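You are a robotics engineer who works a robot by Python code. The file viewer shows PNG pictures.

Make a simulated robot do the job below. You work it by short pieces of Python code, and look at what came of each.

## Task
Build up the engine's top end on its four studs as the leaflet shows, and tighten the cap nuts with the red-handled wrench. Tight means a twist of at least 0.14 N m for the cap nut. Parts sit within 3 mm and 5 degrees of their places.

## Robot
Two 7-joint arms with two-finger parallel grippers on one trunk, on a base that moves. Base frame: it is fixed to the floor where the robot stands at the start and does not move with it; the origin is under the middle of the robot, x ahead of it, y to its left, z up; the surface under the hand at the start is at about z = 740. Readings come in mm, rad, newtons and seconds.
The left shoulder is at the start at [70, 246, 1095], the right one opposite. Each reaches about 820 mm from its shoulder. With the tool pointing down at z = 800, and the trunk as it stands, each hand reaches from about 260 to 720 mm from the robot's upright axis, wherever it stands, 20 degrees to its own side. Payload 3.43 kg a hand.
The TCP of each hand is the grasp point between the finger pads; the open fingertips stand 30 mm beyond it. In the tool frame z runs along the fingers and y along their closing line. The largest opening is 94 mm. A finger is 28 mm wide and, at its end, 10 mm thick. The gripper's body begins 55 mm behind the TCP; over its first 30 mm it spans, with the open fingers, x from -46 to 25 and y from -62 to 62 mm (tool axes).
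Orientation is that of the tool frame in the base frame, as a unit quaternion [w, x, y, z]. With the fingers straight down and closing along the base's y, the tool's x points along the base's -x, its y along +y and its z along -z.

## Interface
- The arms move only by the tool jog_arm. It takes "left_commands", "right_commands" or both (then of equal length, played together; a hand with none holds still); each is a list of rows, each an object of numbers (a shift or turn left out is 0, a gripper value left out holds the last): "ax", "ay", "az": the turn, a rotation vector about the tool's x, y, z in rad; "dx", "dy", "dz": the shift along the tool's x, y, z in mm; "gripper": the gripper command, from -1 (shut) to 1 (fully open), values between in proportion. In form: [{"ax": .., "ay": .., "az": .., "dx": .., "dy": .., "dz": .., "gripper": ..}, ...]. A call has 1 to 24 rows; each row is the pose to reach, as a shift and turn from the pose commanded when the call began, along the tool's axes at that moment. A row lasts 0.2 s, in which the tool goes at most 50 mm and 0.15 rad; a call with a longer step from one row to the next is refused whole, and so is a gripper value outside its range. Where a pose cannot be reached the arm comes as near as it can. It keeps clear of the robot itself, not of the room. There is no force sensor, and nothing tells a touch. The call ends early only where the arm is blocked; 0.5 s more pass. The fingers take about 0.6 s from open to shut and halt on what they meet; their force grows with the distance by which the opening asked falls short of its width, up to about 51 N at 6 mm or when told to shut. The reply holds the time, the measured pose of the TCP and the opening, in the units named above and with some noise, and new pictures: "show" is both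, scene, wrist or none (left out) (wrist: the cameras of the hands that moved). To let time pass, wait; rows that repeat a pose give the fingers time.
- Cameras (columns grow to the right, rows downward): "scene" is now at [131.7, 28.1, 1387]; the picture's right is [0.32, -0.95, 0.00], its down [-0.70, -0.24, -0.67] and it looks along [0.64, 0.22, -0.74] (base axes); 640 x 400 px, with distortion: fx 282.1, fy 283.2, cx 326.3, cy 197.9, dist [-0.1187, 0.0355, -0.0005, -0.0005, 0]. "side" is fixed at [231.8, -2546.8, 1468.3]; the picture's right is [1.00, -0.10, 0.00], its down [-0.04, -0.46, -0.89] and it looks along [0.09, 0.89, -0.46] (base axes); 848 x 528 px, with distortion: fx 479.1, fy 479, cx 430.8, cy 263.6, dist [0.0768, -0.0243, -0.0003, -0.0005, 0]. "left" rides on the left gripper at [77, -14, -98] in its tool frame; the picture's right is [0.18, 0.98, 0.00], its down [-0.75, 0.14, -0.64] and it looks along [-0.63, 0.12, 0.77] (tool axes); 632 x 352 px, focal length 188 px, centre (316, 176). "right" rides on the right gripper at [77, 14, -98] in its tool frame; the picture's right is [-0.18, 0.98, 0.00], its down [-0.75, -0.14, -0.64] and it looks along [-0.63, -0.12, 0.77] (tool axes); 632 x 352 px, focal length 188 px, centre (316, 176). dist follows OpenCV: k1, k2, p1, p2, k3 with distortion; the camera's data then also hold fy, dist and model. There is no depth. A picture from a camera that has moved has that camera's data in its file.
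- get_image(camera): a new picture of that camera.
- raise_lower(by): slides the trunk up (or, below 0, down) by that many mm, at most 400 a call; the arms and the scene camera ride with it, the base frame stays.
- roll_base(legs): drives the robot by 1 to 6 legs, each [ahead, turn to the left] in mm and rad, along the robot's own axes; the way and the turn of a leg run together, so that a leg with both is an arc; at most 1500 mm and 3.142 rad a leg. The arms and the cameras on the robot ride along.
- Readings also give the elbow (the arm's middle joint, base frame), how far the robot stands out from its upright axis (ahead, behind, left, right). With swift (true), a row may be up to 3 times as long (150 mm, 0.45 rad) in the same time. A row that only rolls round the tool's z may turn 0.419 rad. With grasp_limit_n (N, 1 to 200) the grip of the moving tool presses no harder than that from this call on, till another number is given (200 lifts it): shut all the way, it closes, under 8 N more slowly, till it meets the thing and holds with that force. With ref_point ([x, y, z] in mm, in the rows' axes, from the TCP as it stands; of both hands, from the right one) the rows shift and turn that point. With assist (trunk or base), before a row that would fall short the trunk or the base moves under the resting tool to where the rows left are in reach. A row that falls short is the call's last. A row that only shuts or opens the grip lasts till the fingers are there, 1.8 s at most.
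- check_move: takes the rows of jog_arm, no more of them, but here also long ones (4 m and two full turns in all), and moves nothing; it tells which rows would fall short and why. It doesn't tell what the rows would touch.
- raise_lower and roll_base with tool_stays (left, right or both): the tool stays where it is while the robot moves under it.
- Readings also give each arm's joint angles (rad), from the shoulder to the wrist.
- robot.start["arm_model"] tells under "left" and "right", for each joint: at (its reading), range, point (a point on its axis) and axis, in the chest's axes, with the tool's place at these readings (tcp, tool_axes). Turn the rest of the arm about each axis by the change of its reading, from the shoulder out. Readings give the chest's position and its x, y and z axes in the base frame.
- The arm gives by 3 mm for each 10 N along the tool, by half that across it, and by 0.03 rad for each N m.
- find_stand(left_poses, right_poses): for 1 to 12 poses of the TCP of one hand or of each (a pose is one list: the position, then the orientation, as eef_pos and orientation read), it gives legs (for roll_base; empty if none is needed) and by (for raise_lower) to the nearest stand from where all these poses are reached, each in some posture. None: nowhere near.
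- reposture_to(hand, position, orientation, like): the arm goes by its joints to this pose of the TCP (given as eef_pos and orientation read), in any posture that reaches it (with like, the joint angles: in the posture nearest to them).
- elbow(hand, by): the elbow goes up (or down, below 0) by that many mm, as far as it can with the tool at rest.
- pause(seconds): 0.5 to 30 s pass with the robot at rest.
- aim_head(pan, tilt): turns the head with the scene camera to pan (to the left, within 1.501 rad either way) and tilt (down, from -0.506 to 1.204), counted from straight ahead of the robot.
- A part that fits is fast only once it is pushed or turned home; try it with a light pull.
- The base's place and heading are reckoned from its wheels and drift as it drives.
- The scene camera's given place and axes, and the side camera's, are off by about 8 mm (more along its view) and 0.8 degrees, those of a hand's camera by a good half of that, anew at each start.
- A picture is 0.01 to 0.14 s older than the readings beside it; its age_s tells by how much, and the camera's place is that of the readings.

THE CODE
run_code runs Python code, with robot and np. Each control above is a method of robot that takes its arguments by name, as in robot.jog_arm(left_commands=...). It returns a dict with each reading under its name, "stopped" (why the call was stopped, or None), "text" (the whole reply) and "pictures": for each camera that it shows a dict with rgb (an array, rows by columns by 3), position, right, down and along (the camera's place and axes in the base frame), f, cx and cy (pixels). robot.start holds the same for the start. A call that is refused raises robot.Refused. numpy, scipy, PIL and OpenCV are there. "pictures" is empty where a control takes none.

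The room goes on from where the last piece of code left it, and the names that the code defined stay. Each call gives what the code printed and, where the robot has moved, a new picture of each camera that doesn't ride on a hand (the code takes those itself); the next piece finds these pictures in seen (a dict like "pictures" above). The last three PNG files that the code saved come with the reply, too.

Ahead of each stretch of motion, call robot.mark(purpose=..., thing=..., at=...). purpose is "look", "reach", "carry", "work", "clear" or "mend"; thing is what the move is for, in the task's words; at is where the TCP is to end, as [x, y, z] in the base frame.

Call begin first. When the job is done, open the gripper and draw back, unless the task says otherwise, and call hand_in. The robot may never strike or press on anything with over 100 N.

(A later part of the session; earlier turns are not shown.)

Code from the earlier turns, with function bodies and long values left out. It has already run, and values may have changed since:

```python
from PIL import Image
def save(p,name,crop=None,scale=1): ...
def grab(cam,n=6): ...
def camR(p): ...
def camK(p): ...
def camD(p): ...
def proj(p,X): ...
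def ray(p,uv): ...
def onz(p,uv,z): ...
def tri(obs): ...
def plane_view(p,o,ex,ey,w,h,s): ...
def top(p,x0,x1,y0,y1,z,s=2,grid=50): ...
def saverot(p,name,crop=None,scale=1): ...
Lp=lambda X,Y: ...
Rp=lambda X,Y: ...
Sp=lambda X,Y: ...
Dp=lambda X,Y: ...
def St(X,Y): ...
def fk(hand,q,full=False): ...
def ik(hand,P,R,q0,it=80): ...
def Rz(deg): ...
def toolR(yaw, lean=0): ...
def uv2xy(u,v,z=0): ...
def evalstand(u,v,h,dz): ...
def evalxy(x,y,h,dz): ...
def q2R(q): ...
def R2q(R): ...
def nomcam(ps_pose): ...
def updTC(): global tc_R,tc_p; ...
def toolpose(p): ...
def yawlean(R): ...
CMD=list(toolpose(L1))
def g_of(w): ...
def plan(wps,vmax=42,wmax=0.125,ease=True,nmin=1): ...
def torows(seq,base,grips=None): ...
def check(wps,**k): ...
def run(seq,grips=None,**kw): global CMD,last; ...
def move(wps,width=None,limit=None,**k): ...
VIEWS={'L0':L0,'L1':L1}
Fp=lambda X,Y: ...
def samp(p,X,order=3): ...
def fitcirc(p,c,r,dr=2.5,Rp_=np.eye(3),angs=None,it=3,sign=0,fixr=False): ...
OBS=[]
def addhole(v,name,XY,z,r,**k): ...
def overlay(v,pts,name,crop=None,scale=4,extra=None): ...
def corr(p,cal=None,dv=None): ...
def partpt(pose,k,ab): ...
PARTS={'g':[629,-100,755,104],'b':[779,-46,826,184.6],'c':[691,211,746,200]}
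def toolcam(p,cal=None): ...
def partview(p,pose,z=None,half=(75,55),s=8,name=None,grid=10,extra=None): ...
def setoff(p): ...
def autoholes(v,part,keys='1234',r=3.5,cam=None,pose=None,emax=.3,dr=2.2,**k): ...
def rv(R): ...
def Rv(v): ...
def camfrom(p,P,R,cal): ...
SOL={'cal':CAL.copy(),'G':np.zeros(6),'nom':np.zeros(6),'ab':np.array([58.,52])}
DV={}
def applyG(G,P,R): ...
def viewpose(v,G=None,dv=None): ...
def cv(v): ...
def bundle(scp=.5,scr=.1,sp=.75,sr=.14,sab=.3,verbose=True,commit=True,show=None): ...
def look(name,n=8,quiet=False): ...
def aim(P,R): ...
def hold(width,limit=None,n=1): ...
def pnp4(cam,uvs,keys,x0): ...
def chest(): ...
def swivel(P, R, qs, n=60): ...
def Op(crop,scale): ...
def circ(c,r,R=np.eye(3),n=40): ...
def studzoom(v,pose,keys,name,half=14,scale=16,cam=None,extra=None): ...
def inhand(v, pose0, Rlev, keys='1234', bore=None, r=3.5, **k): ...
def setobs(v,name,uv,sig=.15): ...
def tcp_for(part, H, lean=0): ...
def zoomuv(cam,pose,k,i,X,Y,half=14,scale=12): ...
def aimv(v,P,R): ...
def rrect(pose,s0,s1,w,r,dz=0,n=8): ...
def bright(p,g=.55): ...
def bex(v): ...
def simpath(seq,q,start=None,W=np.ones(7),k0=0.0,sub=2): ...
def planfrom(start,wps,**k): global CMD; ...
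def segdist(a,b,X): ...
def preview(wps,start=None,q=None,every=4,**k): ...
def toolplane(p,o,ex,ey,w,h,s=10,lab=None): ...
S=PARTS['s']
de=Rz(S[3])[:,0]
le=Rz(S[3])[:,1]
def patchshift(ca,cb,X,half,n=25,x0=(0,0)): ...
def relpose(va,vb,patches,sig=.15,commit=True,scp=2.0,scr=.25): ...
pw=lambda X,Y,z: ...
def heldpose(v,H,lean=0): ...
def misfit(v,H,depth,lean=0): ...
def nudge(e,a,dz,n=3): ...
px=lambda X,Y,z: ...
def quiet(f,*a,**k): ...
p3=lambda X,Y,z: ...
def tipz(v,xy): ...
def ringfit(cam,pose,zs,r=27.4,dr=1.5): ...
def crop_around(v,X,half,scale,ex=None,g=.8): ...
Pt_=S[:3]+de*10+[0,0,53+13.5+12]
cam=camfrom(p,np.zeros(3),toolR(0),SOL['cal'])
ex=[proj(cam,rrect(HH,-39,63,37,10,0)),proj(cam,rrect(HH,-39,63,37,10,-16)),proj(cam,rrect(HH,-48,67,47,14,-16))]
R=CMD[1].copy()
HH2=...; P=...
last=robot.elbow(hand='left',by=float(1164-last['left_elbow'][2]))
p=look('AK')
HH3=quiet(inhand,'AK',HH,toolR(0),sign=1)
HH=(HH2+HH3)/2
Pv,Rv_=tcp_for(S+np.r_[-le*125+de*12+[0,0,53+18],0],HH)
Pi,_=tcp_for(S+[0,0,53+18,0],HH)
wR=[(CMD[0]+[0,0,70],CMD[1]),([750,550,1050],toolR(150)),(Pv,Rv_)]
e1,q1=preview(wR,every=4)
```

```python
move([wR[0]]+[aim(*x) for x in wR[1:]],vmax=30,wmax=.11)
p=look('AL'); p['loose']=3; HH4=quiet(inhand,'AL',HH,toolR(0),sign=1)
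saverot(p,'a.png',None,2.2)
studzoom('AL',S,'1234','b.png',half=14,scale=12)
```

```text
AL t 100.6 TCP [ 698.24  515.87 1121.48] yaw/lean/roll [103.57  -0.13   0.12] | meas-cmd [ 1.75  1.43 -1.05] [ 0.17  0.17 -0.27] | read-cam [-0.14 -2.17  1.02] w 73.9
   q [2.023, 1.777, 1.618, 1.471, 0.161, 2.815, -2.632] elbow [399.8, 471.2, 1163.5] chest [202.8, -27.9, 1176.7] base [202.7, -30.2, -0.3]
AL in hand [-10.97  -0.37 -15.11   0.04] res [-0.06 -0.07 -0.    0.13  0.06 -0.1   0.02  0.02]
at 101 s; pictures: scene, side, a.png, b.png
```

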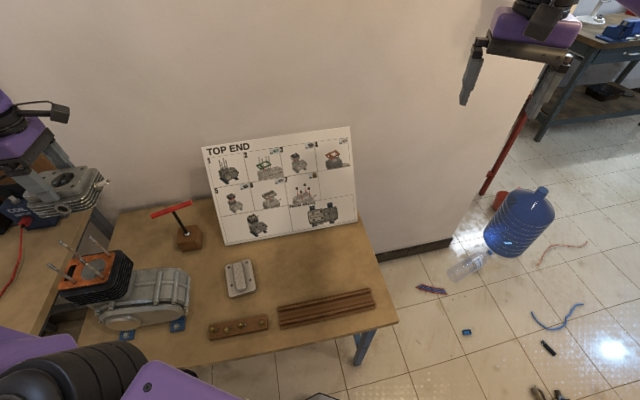

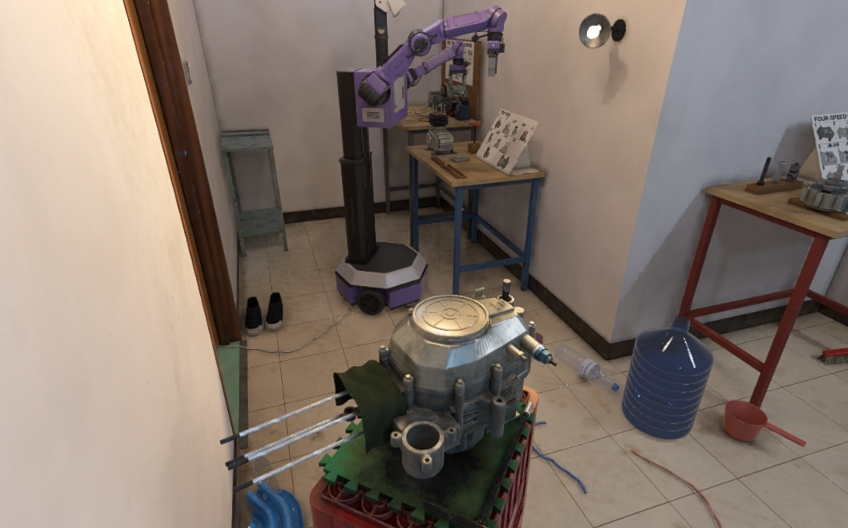

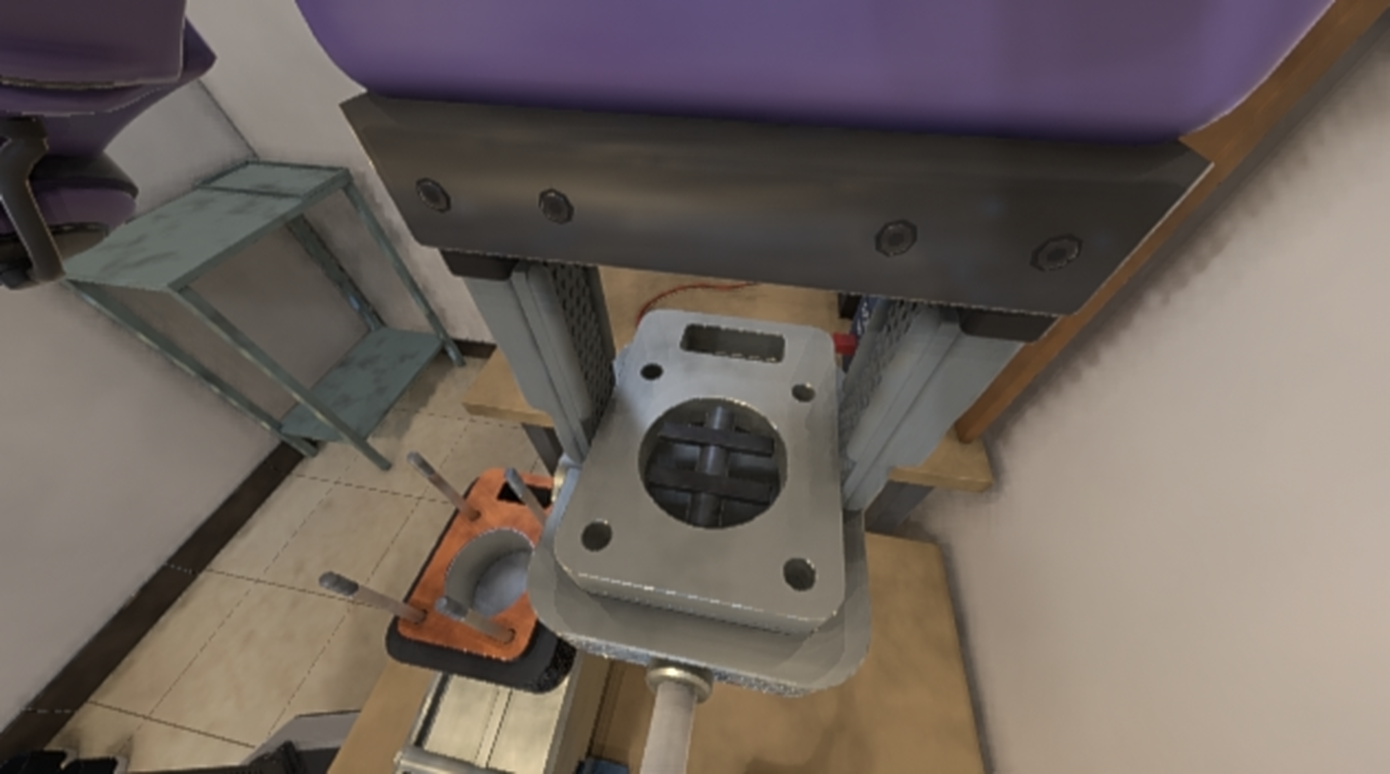

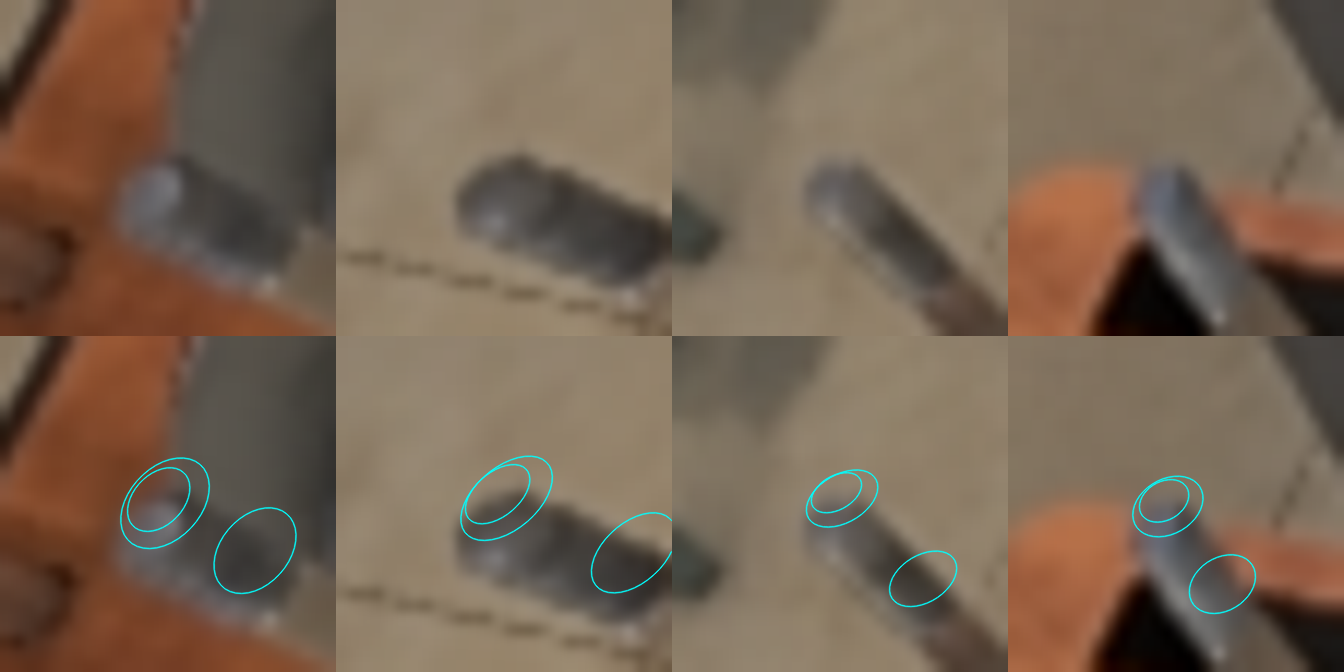

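```python
cam=cv('AL')
for i,(k,X_,Y_,sg) in enumerate([('1',152,198,.25),('2',491,193,.25),('3',832,183,.25),('4',1160,190,.3)]):
    setobs('AL','s'+k,zoomuv(cam,S,k,i,X_,Y_,14,12),sg)
OBS[:]=[o_ for o_ in OBS if o_[0] not in ('X','Y')]
keep={v:DV[v].copy() for v in DV}
s=bundle(scp=.7,show=['AL','M','AG'])
S=PARTS['s']; de=Rz(S[3])[:,0]; le=Rz(S[3])[:,1]; Rs=Rz(S[3])
HH=quiet(inhand,'AL',HH,toolR(0),sign=1)
w1=aim(*tcp_for(S+[0,0,53+17,0],HH)); w2=aim(*tcp_for(S+[0,0,53+7,0],HH))
seq=plan([w1],vmax=26); seq+= [(w1[0]+(w2[0]-w1[0])*f,w2[1]) for f in (.4,.8,1)]
run(seq)
p=look('AM'); p['loose']=3
saverot(p,'a.png',None,2.2)
```

```text
cost 209.7 n 712 cal [-4.34  7.29  7.22 -0.22  0.1  -0.22  0.15] +- [0.25 0.23 0.54 0.05 0.05 0.05 0.23] 
 G [ 1.33 -0.62 -0.33  0.06  0.05 -0.01] nom [-1.06 -0.61  1.07 -0.06  0.11 -0.06] ab [58.01 52.  ]
  b [779.05 -35.44 824.76 184.71] +- [0.21 0.2  0.51 0.07]
  c [692.59 214.55 751.7  200.51] +- [0.24 0.26 0.62 0.13]
  g [ 623.45 -100.38  756.42  103.9 ] +- [0.26 0.27 0.55 0.09]
  h [776.49 555.83 796.26 179.78] +- [0.39 0.35 0.64 0.11]
  s [ 582.66  461.37 1036.23  103.86] +- [0.24 0.29 0.49 0.09]
  M [ 0.92 -0.47 -0.18 -0.14 -0.13  0.14] px/sig [0.7 1.7 1.5 0.6 0.2 0.6 0.5 1.4] rd [1.9 0.4 0.9] cam [-0.7  0.5  0.6]
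  AG [-1.21 -0.86 -1.08 -0.02  0.03 -0.04] px/sig [0.2 0.4 0.3 0.4] rd [ 0.5 -0.2 -0.4] cam [-1.2 -0.4 -0. ]
  AL [-0.36  1.07  0.44  0.15  0.19 -0.17] px/sig [0.5 0.5 0.2 0.2] rd [ 0.4 -1.  -0.4] cam [-0.   0.  -0.3]
AL in hand [-10.78  -0.4  -15.28  -0.01] res [-0.05 -0.07 -0.01  0.12  0.06 -0.1   0.02  0.03]
AM t 102.8 TCP [ 580.2   472.19 1112.11] yaw/lean/roll [103.58  -0.11  -0.03] | meas-cmd [ 2.06 -0.33  0.57] [ 0.17  0.04 -0.31] | read-cam [-0.8  -1.19 -0.41] w 73.9
   q [1.641, 2.213, 1.918, 1.983, 0.663, 2.562, -2.279] elbow [269.2, 464.6, 1172.0] chest [202.1, -28.4, 1174.2] base [202.7, -30.2, -0.3]
at 103 s; pictures: scene, side, a.png
```

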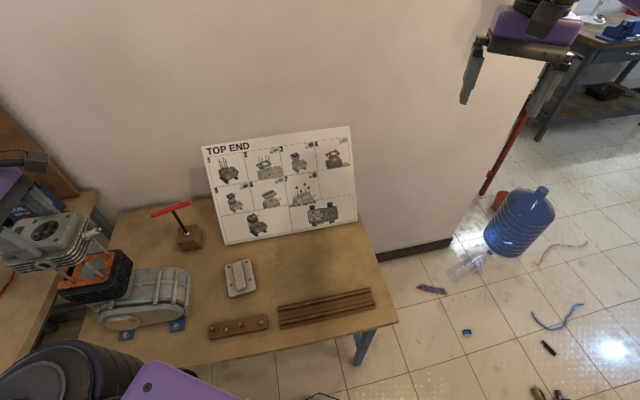

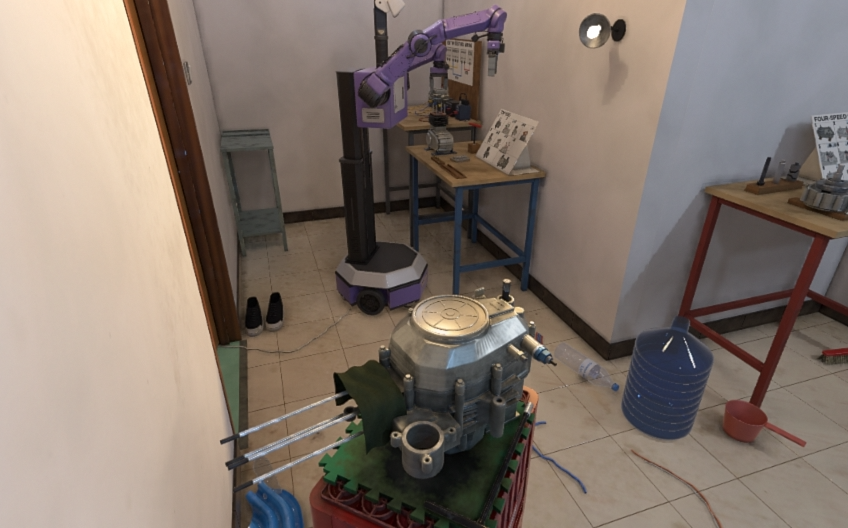

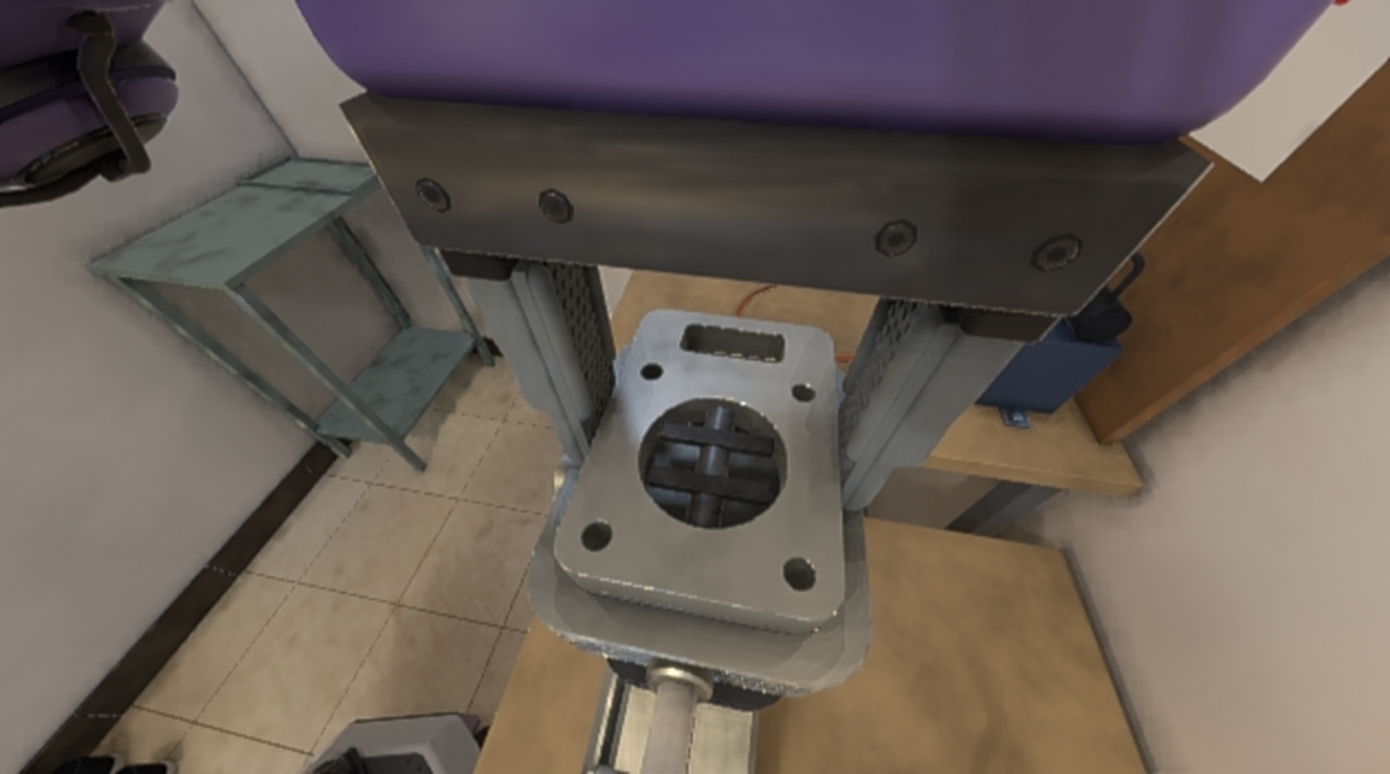

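```python
cM=cv('M'); cL=cv('AL'); pm=lambda X,Y,z:onz(cM,[Fp(X,Y)],z)[0]
zs={}
for n,(a_,b_) in dict(t2=((991,484),(1124,494)),shelf=((178,289),(243,294)),base=((360,713),(478,712)),board=((965,441),(1088,452)),rib=((399,762),(596,767)),corner=((937,544),(1046,553))).items():
    X_,r_=tri([(cL,Fp(*a_)),(cM,Fp(*b_))]); zs[n]=X_[2]; print(n,X_,r_)
patM=[(pm(1046,553,743),25),(pm(1118,492,zs['t2']),25),(pm(1088,452,zs['board']),20),(pm(1003,430,zs['t2']+2),18),(pm(243,294,zs['shelf']),70),(pm(110,273,zs['shelf']),60),(pm(422,467,0),70),(pm(403,603,0),80),(pm(345,455,0),70),(pm(370,720,zs['base']),40),(pm(470,716,zs['base']),30),(pm(606,762,zs['rib']),8),(pm(748,745,875),10),(pm(510,715,743),25),(pm(1085,655,743),30),(pm(140,762,60),60)]
DV['AM']=np.zeros(6); relpose('M','AM',patM,sig=.12)
e,a=misfit('AM',HH,53.3)
```

```text
t2 [896.54 715.45 866.75] [array([0. , 0.5]), array([-0. , -0.5])]
shelf [-477.84  639.49  719.93] [array([0. , 0.1]), array([-0. , -0.1])]
base [374.27 311.69 634.31] [array([-0.8,  1.8]), array([ 0.5, -1.8])]
board [875.08 757.59 863.68] [array([-0. ,  0.1]), array([ 0. , -0.1])]
rib [551.89 355.43 855.93] [array([-0.8,  2. ]), array([ 0.3, -2. ])]
corner [901.76 703.32 745.16] [array([-0., -0.]), array([0., 0.])]
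   [903. 705. 743.] shift [-0.39  1.16] e 0.27
   [892. 717. 867.] shift [-0.95  0.04] e 0.14
   [875. 758. 864.] shift [-1.06  0.51] e 0.16
   [796. 748. 869.] shift [-1.54 -0.28] e 0.83
   [-479.  640.  720.] shift [ 7.86 -6.85] e 0.27
   [-808.  571.  720.] shift [12.09 -6.15] e 0.28
   [-502.  642.    0.] shift [ 5.12 -7.2 ] e 0.14
   [-224.  318.    0.] shift [ 6.21 -5.83] e 0.37
   [-779.  569.    0.] shift [ 9.11 -9.14] e 0.28
   [267. 260. 634.] shift [8.78 0.29] e 0.16
   [367. 309. 634.] shift [ 6.57 -0.47] e 0.25
   [556. 362. 856.] shift [ 1.42 -0.08] e 0.36
   [637. 409. 875.] shift [0.79 0.89] e 0.12
   [444. 341. 743.] shift [2.09 1.06] e 0.26
   [930. 610. 743.] shift [0.65 0.76] e 0.10
   [-442. -125.   60.] shift [13.57 -0.73] e 0.30
AM dv [-0.49 -0.08  1.81 -0.    0.15 -0.27] +- [0.18 0.22 0.2  0.03 0.02 0.01] res px [0.1  0.25 0.04 0.43 0.49 0.33 0.58 0.36 1.79 1.22 0.43 0.71 0.99 0.53 0.92]
AM underside rel. to stud tips (s,l,z) [0.07 0.72 8.51] rot [ 0.14 -0.03 -0.27]
at 103 s; pictures: none, as the robot has not moved
```

```python
patM=[patM[i] for i in (0,1,2,4,5,6,7,8,12,13,14)]+[(pm(606,762,884),8),(pm(1234,207,1010),15),(pm(215,568,0),70),(pm(322,748,0),70)]
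relpose('M','AM',patM,sig=.15); e,a=misfit('AM',HH,53.3)
pl=lambda X,Y,z:onz(cL,[Fp(X,Y)],z)[0]
patL=[(pl(937,544,743),25),(pl(985,482,866.7),25),(pl(965,441,864),20),(pl(178,289,720),70),(pl(387,467,0),70),(pl(310,452,0),70),(pl(460,362,0),70),(pl(170,567,0),70),(pl(355,600,0),80),(pl(548,740,875),10),(pl(405,757,884),8),(pl(355,725,743),25),(pl(965,660,743),30),(pl(535,688,949),8),(pl(402,655,949),8)]
d1=DV['AM'].copy(); relpose('AL','AM',patL,sig=.2); e2,a2=misfit('AM',HH,53.3); DV['AM']=d1
```

```text
[903. 705. 743.] shift [-0.18  0.17] e 0.27
   [892. 717. 867.] shift [-0.03 -0.55] e 0.14
   [875. 758. 864.] shift [-0.01  0.07] e 0.16
   [-479.  640.  720.] shift [-3.1   0.09] e 0.27
   [-808.  571.  720.] shift [-4.72  2.01] e 0.28
   [-502.  642.    0.] shift [-1.47 -1.31] e 0.14
   [-224.  318.    0.] shift [-0.52 -2.53] e 0.37
   [-779.  569.    0.] shift [ 0.06 -2.07] e 0.29
   [637. 409. 875.] shift [-0.44  0.54] e 0.11
   [444. 341. 743.] shift [-0.78  1.22] e 0.25
   [930. 610. 743.] shift [ 0.48 -0.59] e 0.10
   [559. 365. 884.] shift [-0.32 -0.11] e 0.37
   [ 947. 1017. 1010.] shift [-7.42 -7.94] e 1.43
   [-787.  165.    0.] shift [-3.67 -3.24] e 0.07
   [-149.   29.    0.] shift [41.14 41.98] e 0.64
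AM dv [-0.39 -1.09  0.83  0.18  0.13 -0.23] +- [0.16 0.22 0.21 0.03 0.01 0.02] res px [0.24 0.27 0.03 0.36 0.2  0.05 0.2  0.18 0.44 1.04 0.35 0.3  0.28]
AM underside rel. to stud tips (s,l,z) [-0.72  0.78  7.49] rot [ 0.08 -0.2  -0.23]
   [903. 705. 743.] shift [ 0.49 -2.38] e 0.56
   [892. 714. 867.] shift [-2.54 -1.43] e 0.26
   [875. 757. 864.] shift [-0.4  -1.14] e 0.46
   [-477.  639.  720.] shift [ 4.56 -0.83] e 0.34
   [-485.  643.    0.] shift [1.84 2.36] e 0.29
   [-773.  577.    0.] shift [1.57 2.77] e 0.22
   [-617. 1105.    0.] shift [ 3.56 -2.29] e 0.75
   [-778.  166.    0.] shift [11.49  4.77] e 0.10
   [-225.  321.    0.] shift [ 0.71 -0.8 ] e 1.29
   [638. 404. 875.] shift [-3.93 -2.73] e 0.25
   [567. 364. 884.] shift [ 2.92 -4.41] e 1.21
   [444. 326. 743.] shift [-0.84  1.18] e 1.03
   [934. 599. 743.] shift [ 0.   -0.31] e 0.24
   [638. 427. 949.] shift [-22.7   -8.82] e 0.27
   [562. 409. 949.] shift [ 9.23 -1.46] e 0.70
AM dv [ 4.53  0.92  0.48  0.11  0.35 -0.07] +- [0.3  0.43 0.42 0.06 0.03 0.03] res px [ 0.43  0.9   0.17  0.15  0.35  0.89  0.91  1.   18.33]
AM underside rel. to stud tips (s,l,z) [ 0.03 -4.23  7.15] rot [ 0.31 -0.19 -0.07]
at 103 s; pictures: none, as the robot has not moved
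```

```python
P=CMD[0]-Rs@np.array([-.4,.75,0]); R=Rz(.2)@CMD[1]
run([(P+[0,0,dz],R) for dz in (-2,-4.5,-7,-9,-11.5,-14)])
p=look('AN'); p['loose']=3
cA=cv('AM'); pa=lambda X,Y,z:onz(cA,[Fp(X,Y)],z)[0]
patA=[(pa(1058,549,743),25),(pa(1135,486,866.7),25),(pa(1103,441,864),20),(pa(1015,418,868),18),(pa(232,285,720),70),(pa(98,265,720),60),(pa(420,467,0),70),(pa(400,603,0),80),(pa(340,455,0),70),(pa(212,567,0),70),(pa(752,750,875),10),(pa(500,720,743),25),(pa(1100,655,743),30),(pa(600,762,884),8),(pa(130,765,60),60),(pa(470,716,290),40),(pa(775,700,949),6)]
DV['AN']=DV['AM'].copy(); quiet(relpose,'AM','AN',patA,sig=.12)
HN=quiet(inhand,'AN',HH,toolR(0),sign=1)
e,a=misfit('AN',HN,53.3)
```

```text
AN t 104.5 TCP [ 579.92  473.75 1097.28] yaw/lean/roll [104.09  -0.13   0.16] | meas-cmd [ 1.15  0.67 -0.26] [0.14 0.23 0.01] | read-cam [ 0.38 -1.25  0.72] w 73.9
   q [1.681, 2.224, 1.859, 1.997, 0.661, 2.525, -2.246] elbow [268.9, 466.8, 1163.5] chest [201.9, -28.4, 1174.2] base [202.7, -30.2, -0.3]
AN dv [-0.81 -0.27  0.61  0.11  0.18  0.03] +- [0.13 0.17 0.14 0.02 0.01 0.01] res px [0.24 0.05 0.08 0.15 0.23 0.43 0.08 0.06 0.23 0.28 0.35 2.17 0.11 0.42 0.1  0.42 0.99]
AN in hand [-10.75  -0.42 -15.33  -0.  ] res [-0.04 -0.08 -0.    0.13  0.06 -0.13  0.    0.06]
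AN underside rel. to stud tips (s,l,z) [ 0.55  0.23 -6.76] rot [ 0.15 -0.15  0.24]
at 105 s; pictures: scene, side
```

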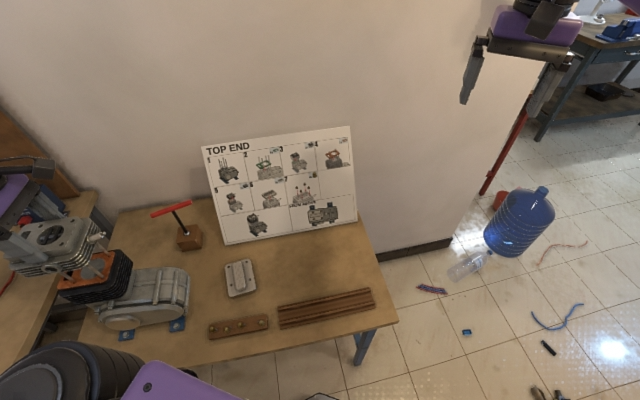

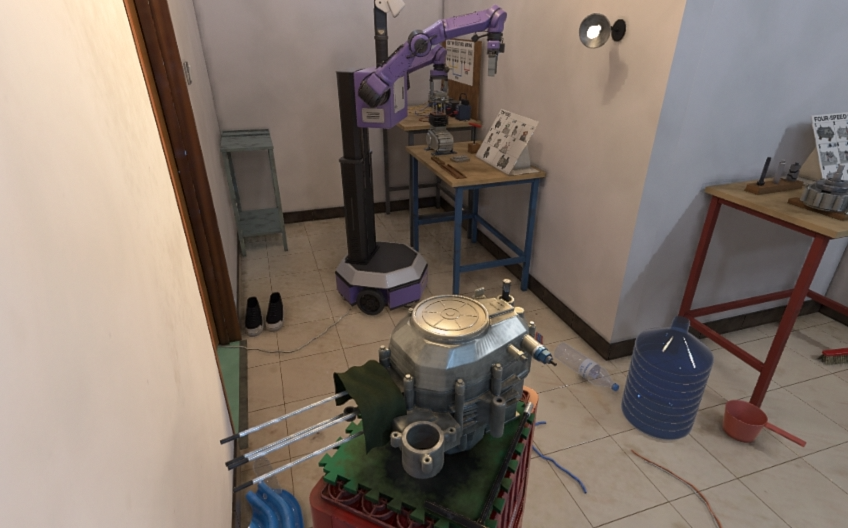

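```python
move([(CMD[0]+Rs@np.array([-.3,-.1,0])+[0,0,-65],Rz(-.1)@CMD[1])],vmax=10)
p=look('AO'); p['loose']=3
saverot(p,'a.png',(190,0,440,220),4.6)
DV['AO']=DV['AN'].copy(); quiet(relpose,'AM','AO',[patA[i] for i in (0,1,2,3,4,5,6,7,8,9,12)],sig=.2)
e,a=misfit('AO',HN,53.3)
```

```text
AO t 106.6 TCP [ 580.98  473.   1031.02] yaw/lean/roll [104.11  -0.02   0.07] | meas-cmd [ 2.04  0.18 -1.52] [0.06 0.13 0.12] | read-cam [ 0.92 -1.5   1.28] w 73.9
   q [1.822, 2.283, 1.606, 2.054, 0.654, 2.346, -2.133] elbow [257.1, 459.9, 1133.5] chest [201.9, -28.5, 1174.2] base [202.7, -30.2, -0.3]
AO dv [-0.43 -0.61  0.17  0.11  0.09  0.14] +- [0.47 0.38 0.33 0.04 0.02 0.02] res px [0.13 0.55 0.09 0.17 0.47 0.38 0.4  0.49 0.43 0.41]
AO underside rel. to stud tips (s,l,z) [ -0.11  -0.23 -72.2 ] rot [ 0.06 -0.13  0.26]
at 107 s; pictures: scene, side, a.png
```

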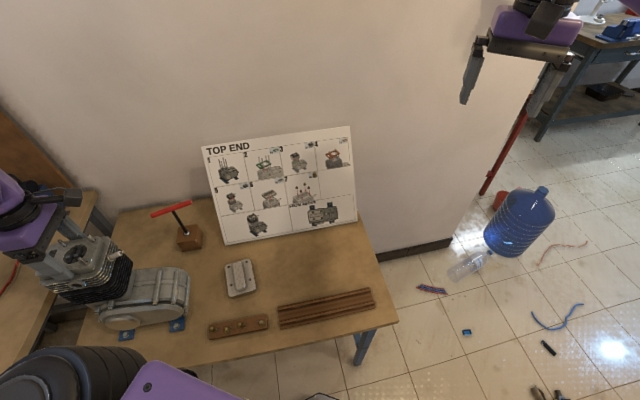

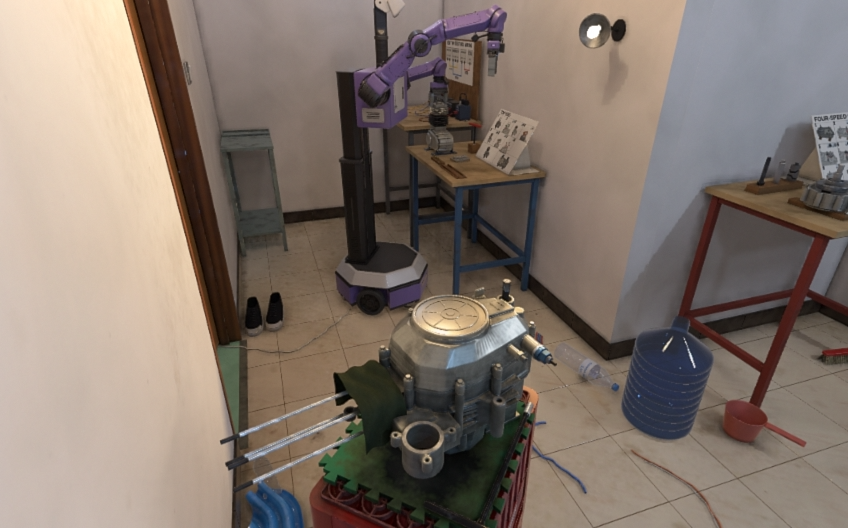

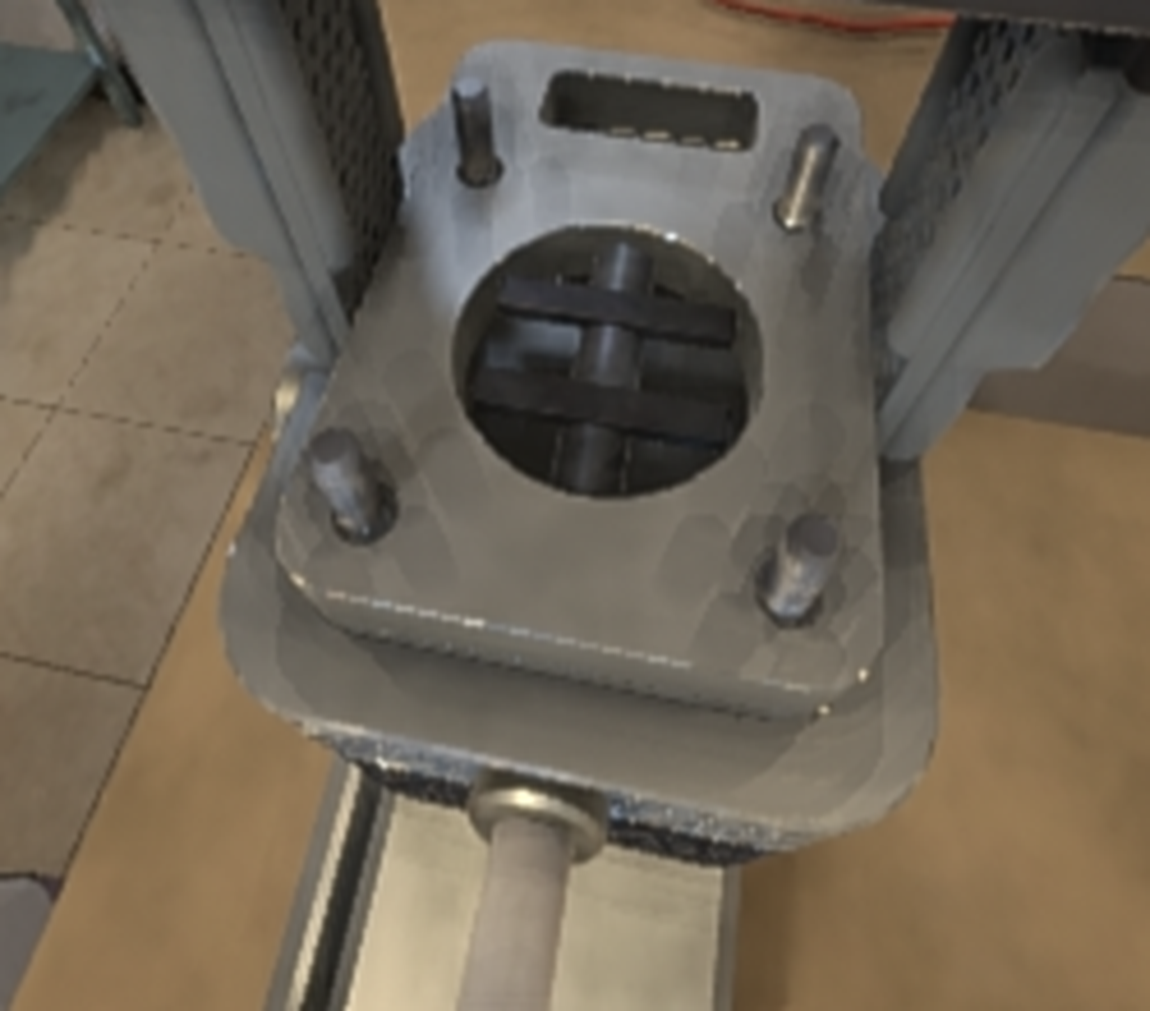

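```python
o46=Op((190,0,440,220),4.6)
def standout(v,H,pts,Rl=toolR(0)):
    cam=camfrom(VIEWS[v],np.zeros(3),Rl,SOL['cal']); uv=[]
    x,f=pnp4(cam,list(pts.values()),''.join(pts.keys()),H+[0,0,20,0]); print(v,'tips',x,'res',f,'stand out %.1f'%(x[2]-H[2])); return x
standout('AO',HN,{'1':o46(815,537),'2':o46(330,447),'3':o46(470,90),'4':o46(820,136)})
move([(CMD[0]+[0,0,-7],CMD[1])],vmax=3)
p=look('AP'); p['loose']=3
saverot(p,'a.png',(190,0,440,220),4.6)
DV['AP']=DV['AO'].copy(); quiet(relpose,'AO','AP',[patA[i] for i in (0,1,2,3,4,5,6,7,8,9,12)],sig=.12)
e,a=misfit('AP',HN,53.3)
```

```text
AO tips [-10.18   0.07   2.37  -0.47] res [ 0.05 -0.3  -0.27  0.09  0.07  0.24  0.22  0.09] stand out 17.7
AP t 107.6 TCP [ 580.54  471.69 1031.36] yaw/lean/roll [104.09   0.07  -0.04] | meas-cmd [ 1.6  -1.12  5.82] [-0.  -0.   0.1] | read-cam [ 0.56  0.31 -0.76] w 73.9
   q [1.829, 2.285, 1.597, 2.054, 0.654, 2.337, -2.129] elbow [254.8, 458.3, 1132.8] chest [200.5, -28.6, 1175.5] base [202.7, -30.2, -0.3]
AP dv [-0.06 -0.4   5.28  0.09 -0.09  0.23] +- [0.33 0.26 0.21 0.03 0.01 0.01] res px [0.21 0.07 0.15 0.53 0.05 0.05 0.16 0.11 0.17 0.28 0.11]
AP underside rel. to stud tips (s,l,z) [ -0.06  -0.85 -74.08] rot [-0.1  -0.07  0.35]
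at 108 s; pictures: scene, side, a.png
```

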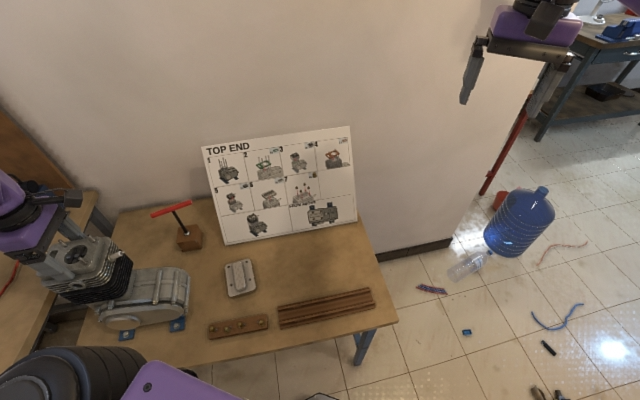

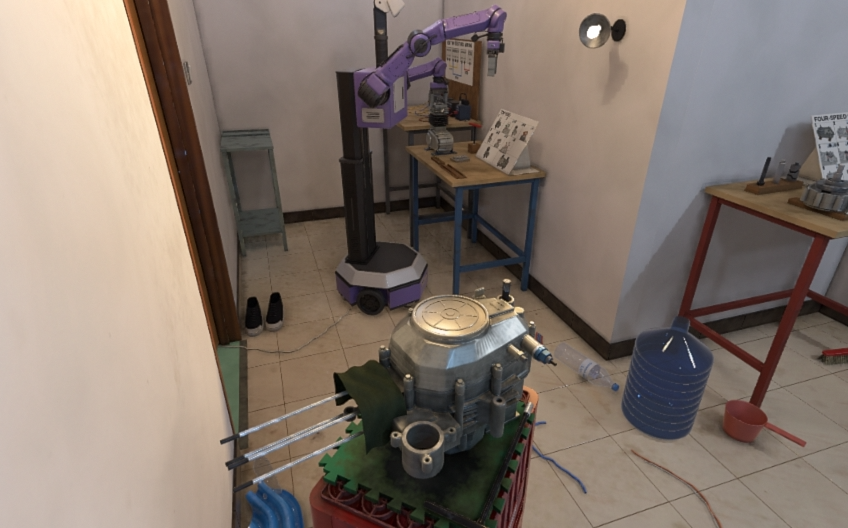

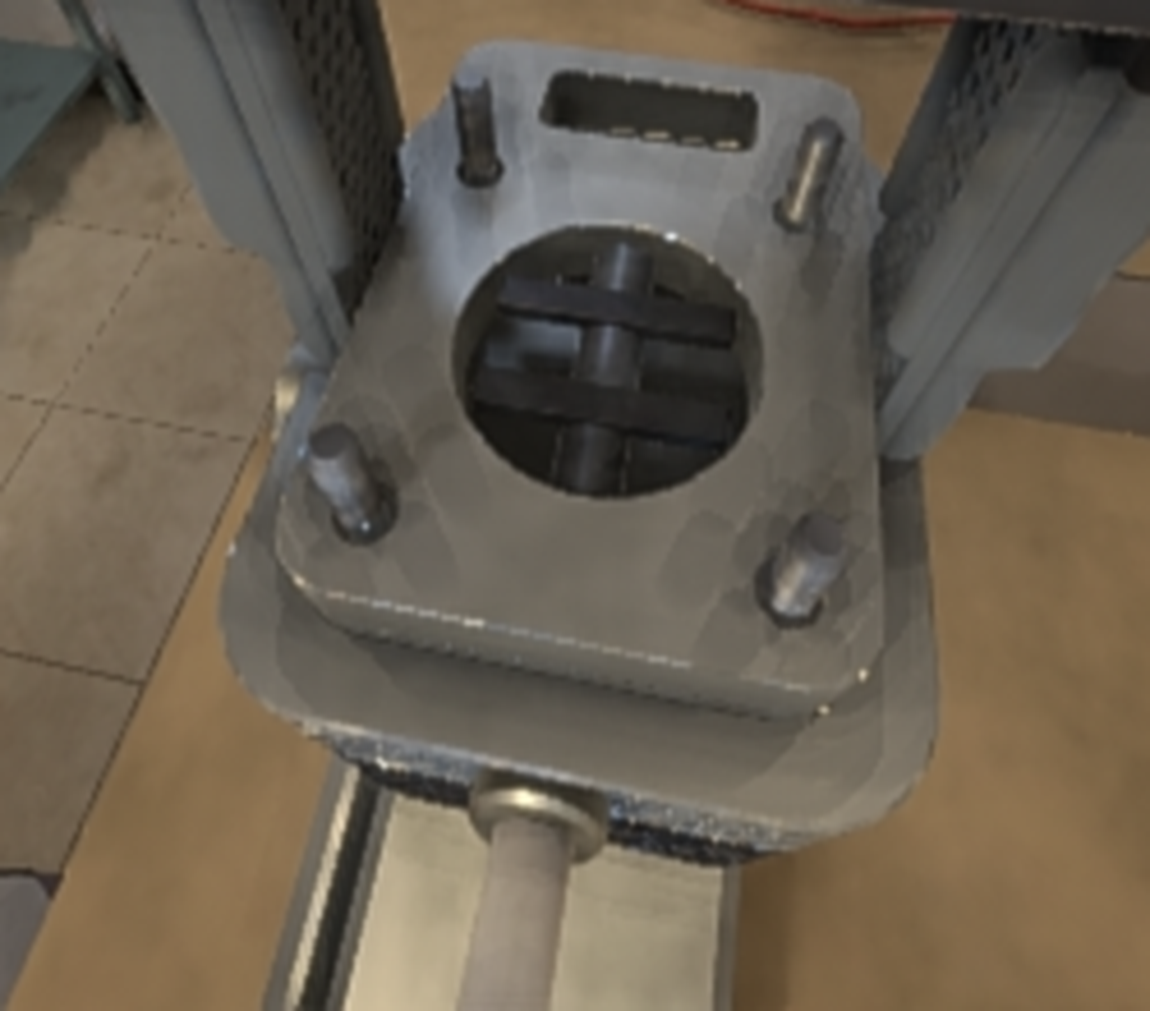

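```python
c=PARTS['c']; dc=Rz(c[3])[:,0]
partview(cv('X'),c,half=(85,65),s=6,name='a.png')
ex=[rrect(c,-39,63,37,10),rrect(c,-39,63,37,10,-11.7)]
Image.fromarray(np.vstack([np.hstack([crop_around(v,c[:3]+dc*10,62,5,e_,1.2) for v in ('N','AG')]) for e_ in (None,ex)])).save('b.png')
Pc=c[:3]+dc*11+[0,0,19.5]; Rc_=toolR(c[3])
w=[(CMD[0]+[0,0,65],CMD[1]),([660,330,1060],toolR(140)),([690,225,920],toolR(185)),(Pc+[0,0,55],Rc_)]
e1,q1=preview(w,every=4)
preview([(Pc,Rc_),(Pc+[0,0,100],Rc_),([690,270,1020],toolR(165)),([630,390,1095],toolR(120)),(S[:3]+de*11+[0,0,50],toolR(S[3])),(S[:3]+de*11+[0,0,12],toolR(S[3]))],e1,q1)
```

```text
rows 17 min arm-axis to studs 102 min margin 0.30 max err 0.0 max dq 0.26
    3 [ 600.  440. 1085.] [ 1.79  2.15  1.75  2.05  0.62  2.54 -1.92] [ 289.  472. 1151.] 204
    7 [ 664.  318. 1054.] [ 2.12  1.86  1.32  2.13  0.67  2.41 -0.95] [ 384.  472. 1141.] 157
    11 [686. 248. 976.] [ 2.23  1.69  0.92  2.15  0.87  1.97 -0.02] [ 428.  463. 1155.] 128
    15 [685. 212. 846.] [2.02 1.44 0.67 2.07 1.02 1.35 0.87] [ 483.  440. 1179.] 105
    16 [682. 211. 826.] [1.96 1.39 0.66 2.04 1.03 1.27 0.97] [ 492.  434. 1180.] 102
rows 22 min arm-axis to studs 97 min margin 0.24 max err 0.0 max dq 0.21
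    3 [682. 211. 842.] [2.02 1.43 0.66 2.07 1.02 1.33 0.94] [ 485.  438. 1180.] 105
    7 [687. 236. 968.] [2.28 1.65 0.84 2.15 0.89 1.91 0.2 ] [ 437.  460. 1159.] 128
    11 [ 686.  290. 1043.] [ 2.28  1.76  1.1   2.09  0.73  2.31 -0.61] [ 414.  466. 1147.] 147
    15 [ 651.  354. 1089.] [ 2.04  1.9   1.51  2.08  0.55  2.62 -1.44] [ 368.  474. 1144.] 175
    19 [ 582.  468. 1089.] [ 1.72  2.22  1.81  2.01  0.66  2.5  -2.18] [ 269.  468. 1159.] 216
    21 [ 580.  472. 1048.] [ 1.8   2.27  1.65  2.04  0.66  2.38 -2.16] [ 259.  463. 1140.] 184
at 108 s; pictures: a.png, b.png
```

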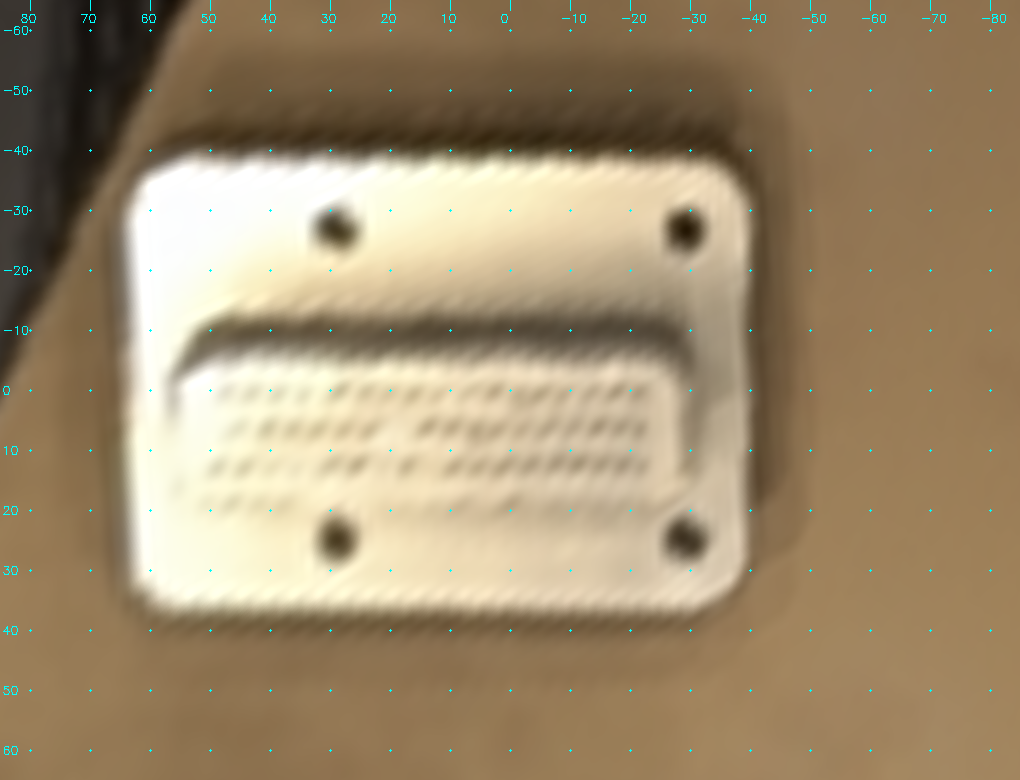

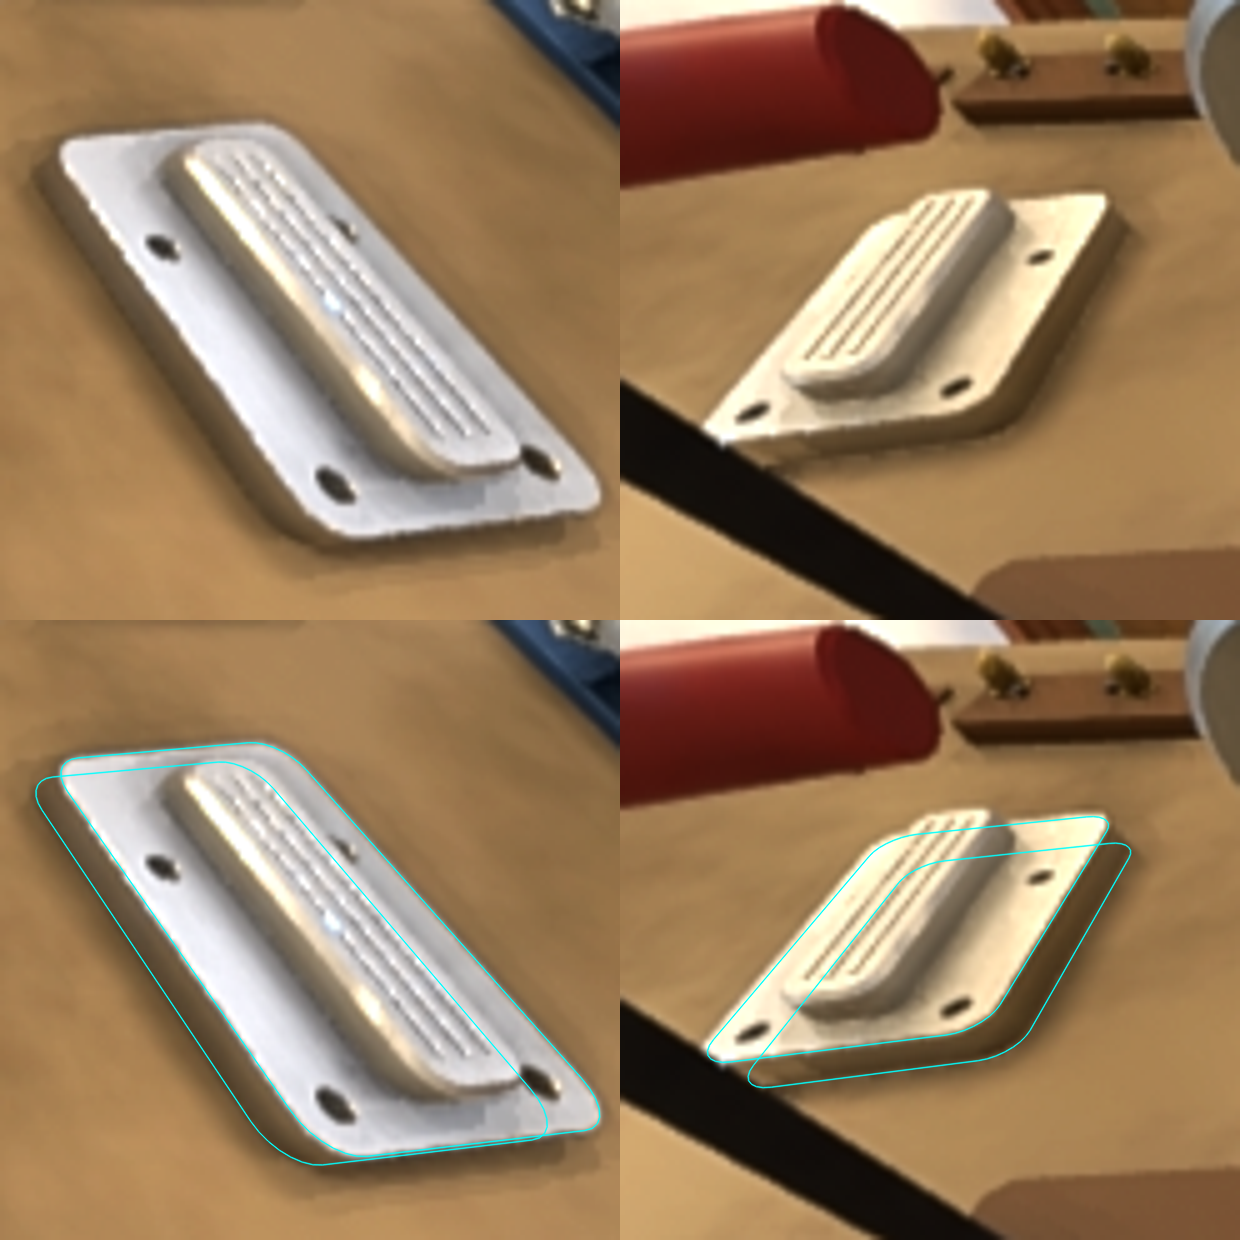

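```python
robot.mark(purpose='clear',thing='cylinder head',at=(CMD[0]+[0,0,65]).tolist())
P=CMD[0].copy(); R=CMD[1].copy()
run([(P+[0,0,4],R),(P+[0,0,5],R),(P+[0,0,12],R),(P+[0,0,40],R),(P+[0,0,68],R)],[g_of(86)]*5)
p=look('AQ'); saverot(p,'b.png',(190,0,440,220),4.6)
robot.mark(purpose='reach',thing='head cover',at=Pc.tolist())
move([aim(*x) for x in [([660,330,1065],toolR(140)),([690,225,920],toolR(185)),(Pc+[0,0,45],Rc_)]],width=86)
p=look('AR'); HC=quiet(inhand,'AR',[-11,0,-64.5,0],toolR(0),sign=1)
saverot(p,'a.png',None,2.2)
```

```text
AQ t 109.7 TCP [ 580.09  473.45 1093.43] yaw/lean/roll [103.77   0.02  -0.03] | meas-cmd [ 1.15  0.63 -0.11] [ 0.04  0.02 -0.21] | read-cam [ 0.71 -2.45  2.07] w 85.6
   q [1.682, 2.225, 1.845, 1.998, 0.677, 2.499, -2.232] elbow [267.7, 465.8, 1164.1] chest [200.5, -29.1, 1175.3] base [202.7, -30.2, -0.3]
AR t 113.3 TCP [682.01 210.92 815.48] yaw/lean/roll [-159.58    0.07    0.01] | meas-cmd [ 0.95 -0.27 -1.1 ] [ 0.07 -0.02 -0.11] | read-cam [ 3.99 -0.52  0.52] w 85.6
   q [1.918, 1.379, 0.681, 2.023, 1.031, 1.236, 0.984] elbow [493.4, 429.7, 1179.6] chest [200.5, -28.7, 1174.5] base [202.7, -30.2, -0.3]
AR in hand [ -9.25  -1.8  -63.51   0.  ] res [ 0.11 -0.02 -0.08 -0.07 -0.    0.05 -0.04  0.07]
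at 113 s; pictures: scene, side, b.png, a.png
```

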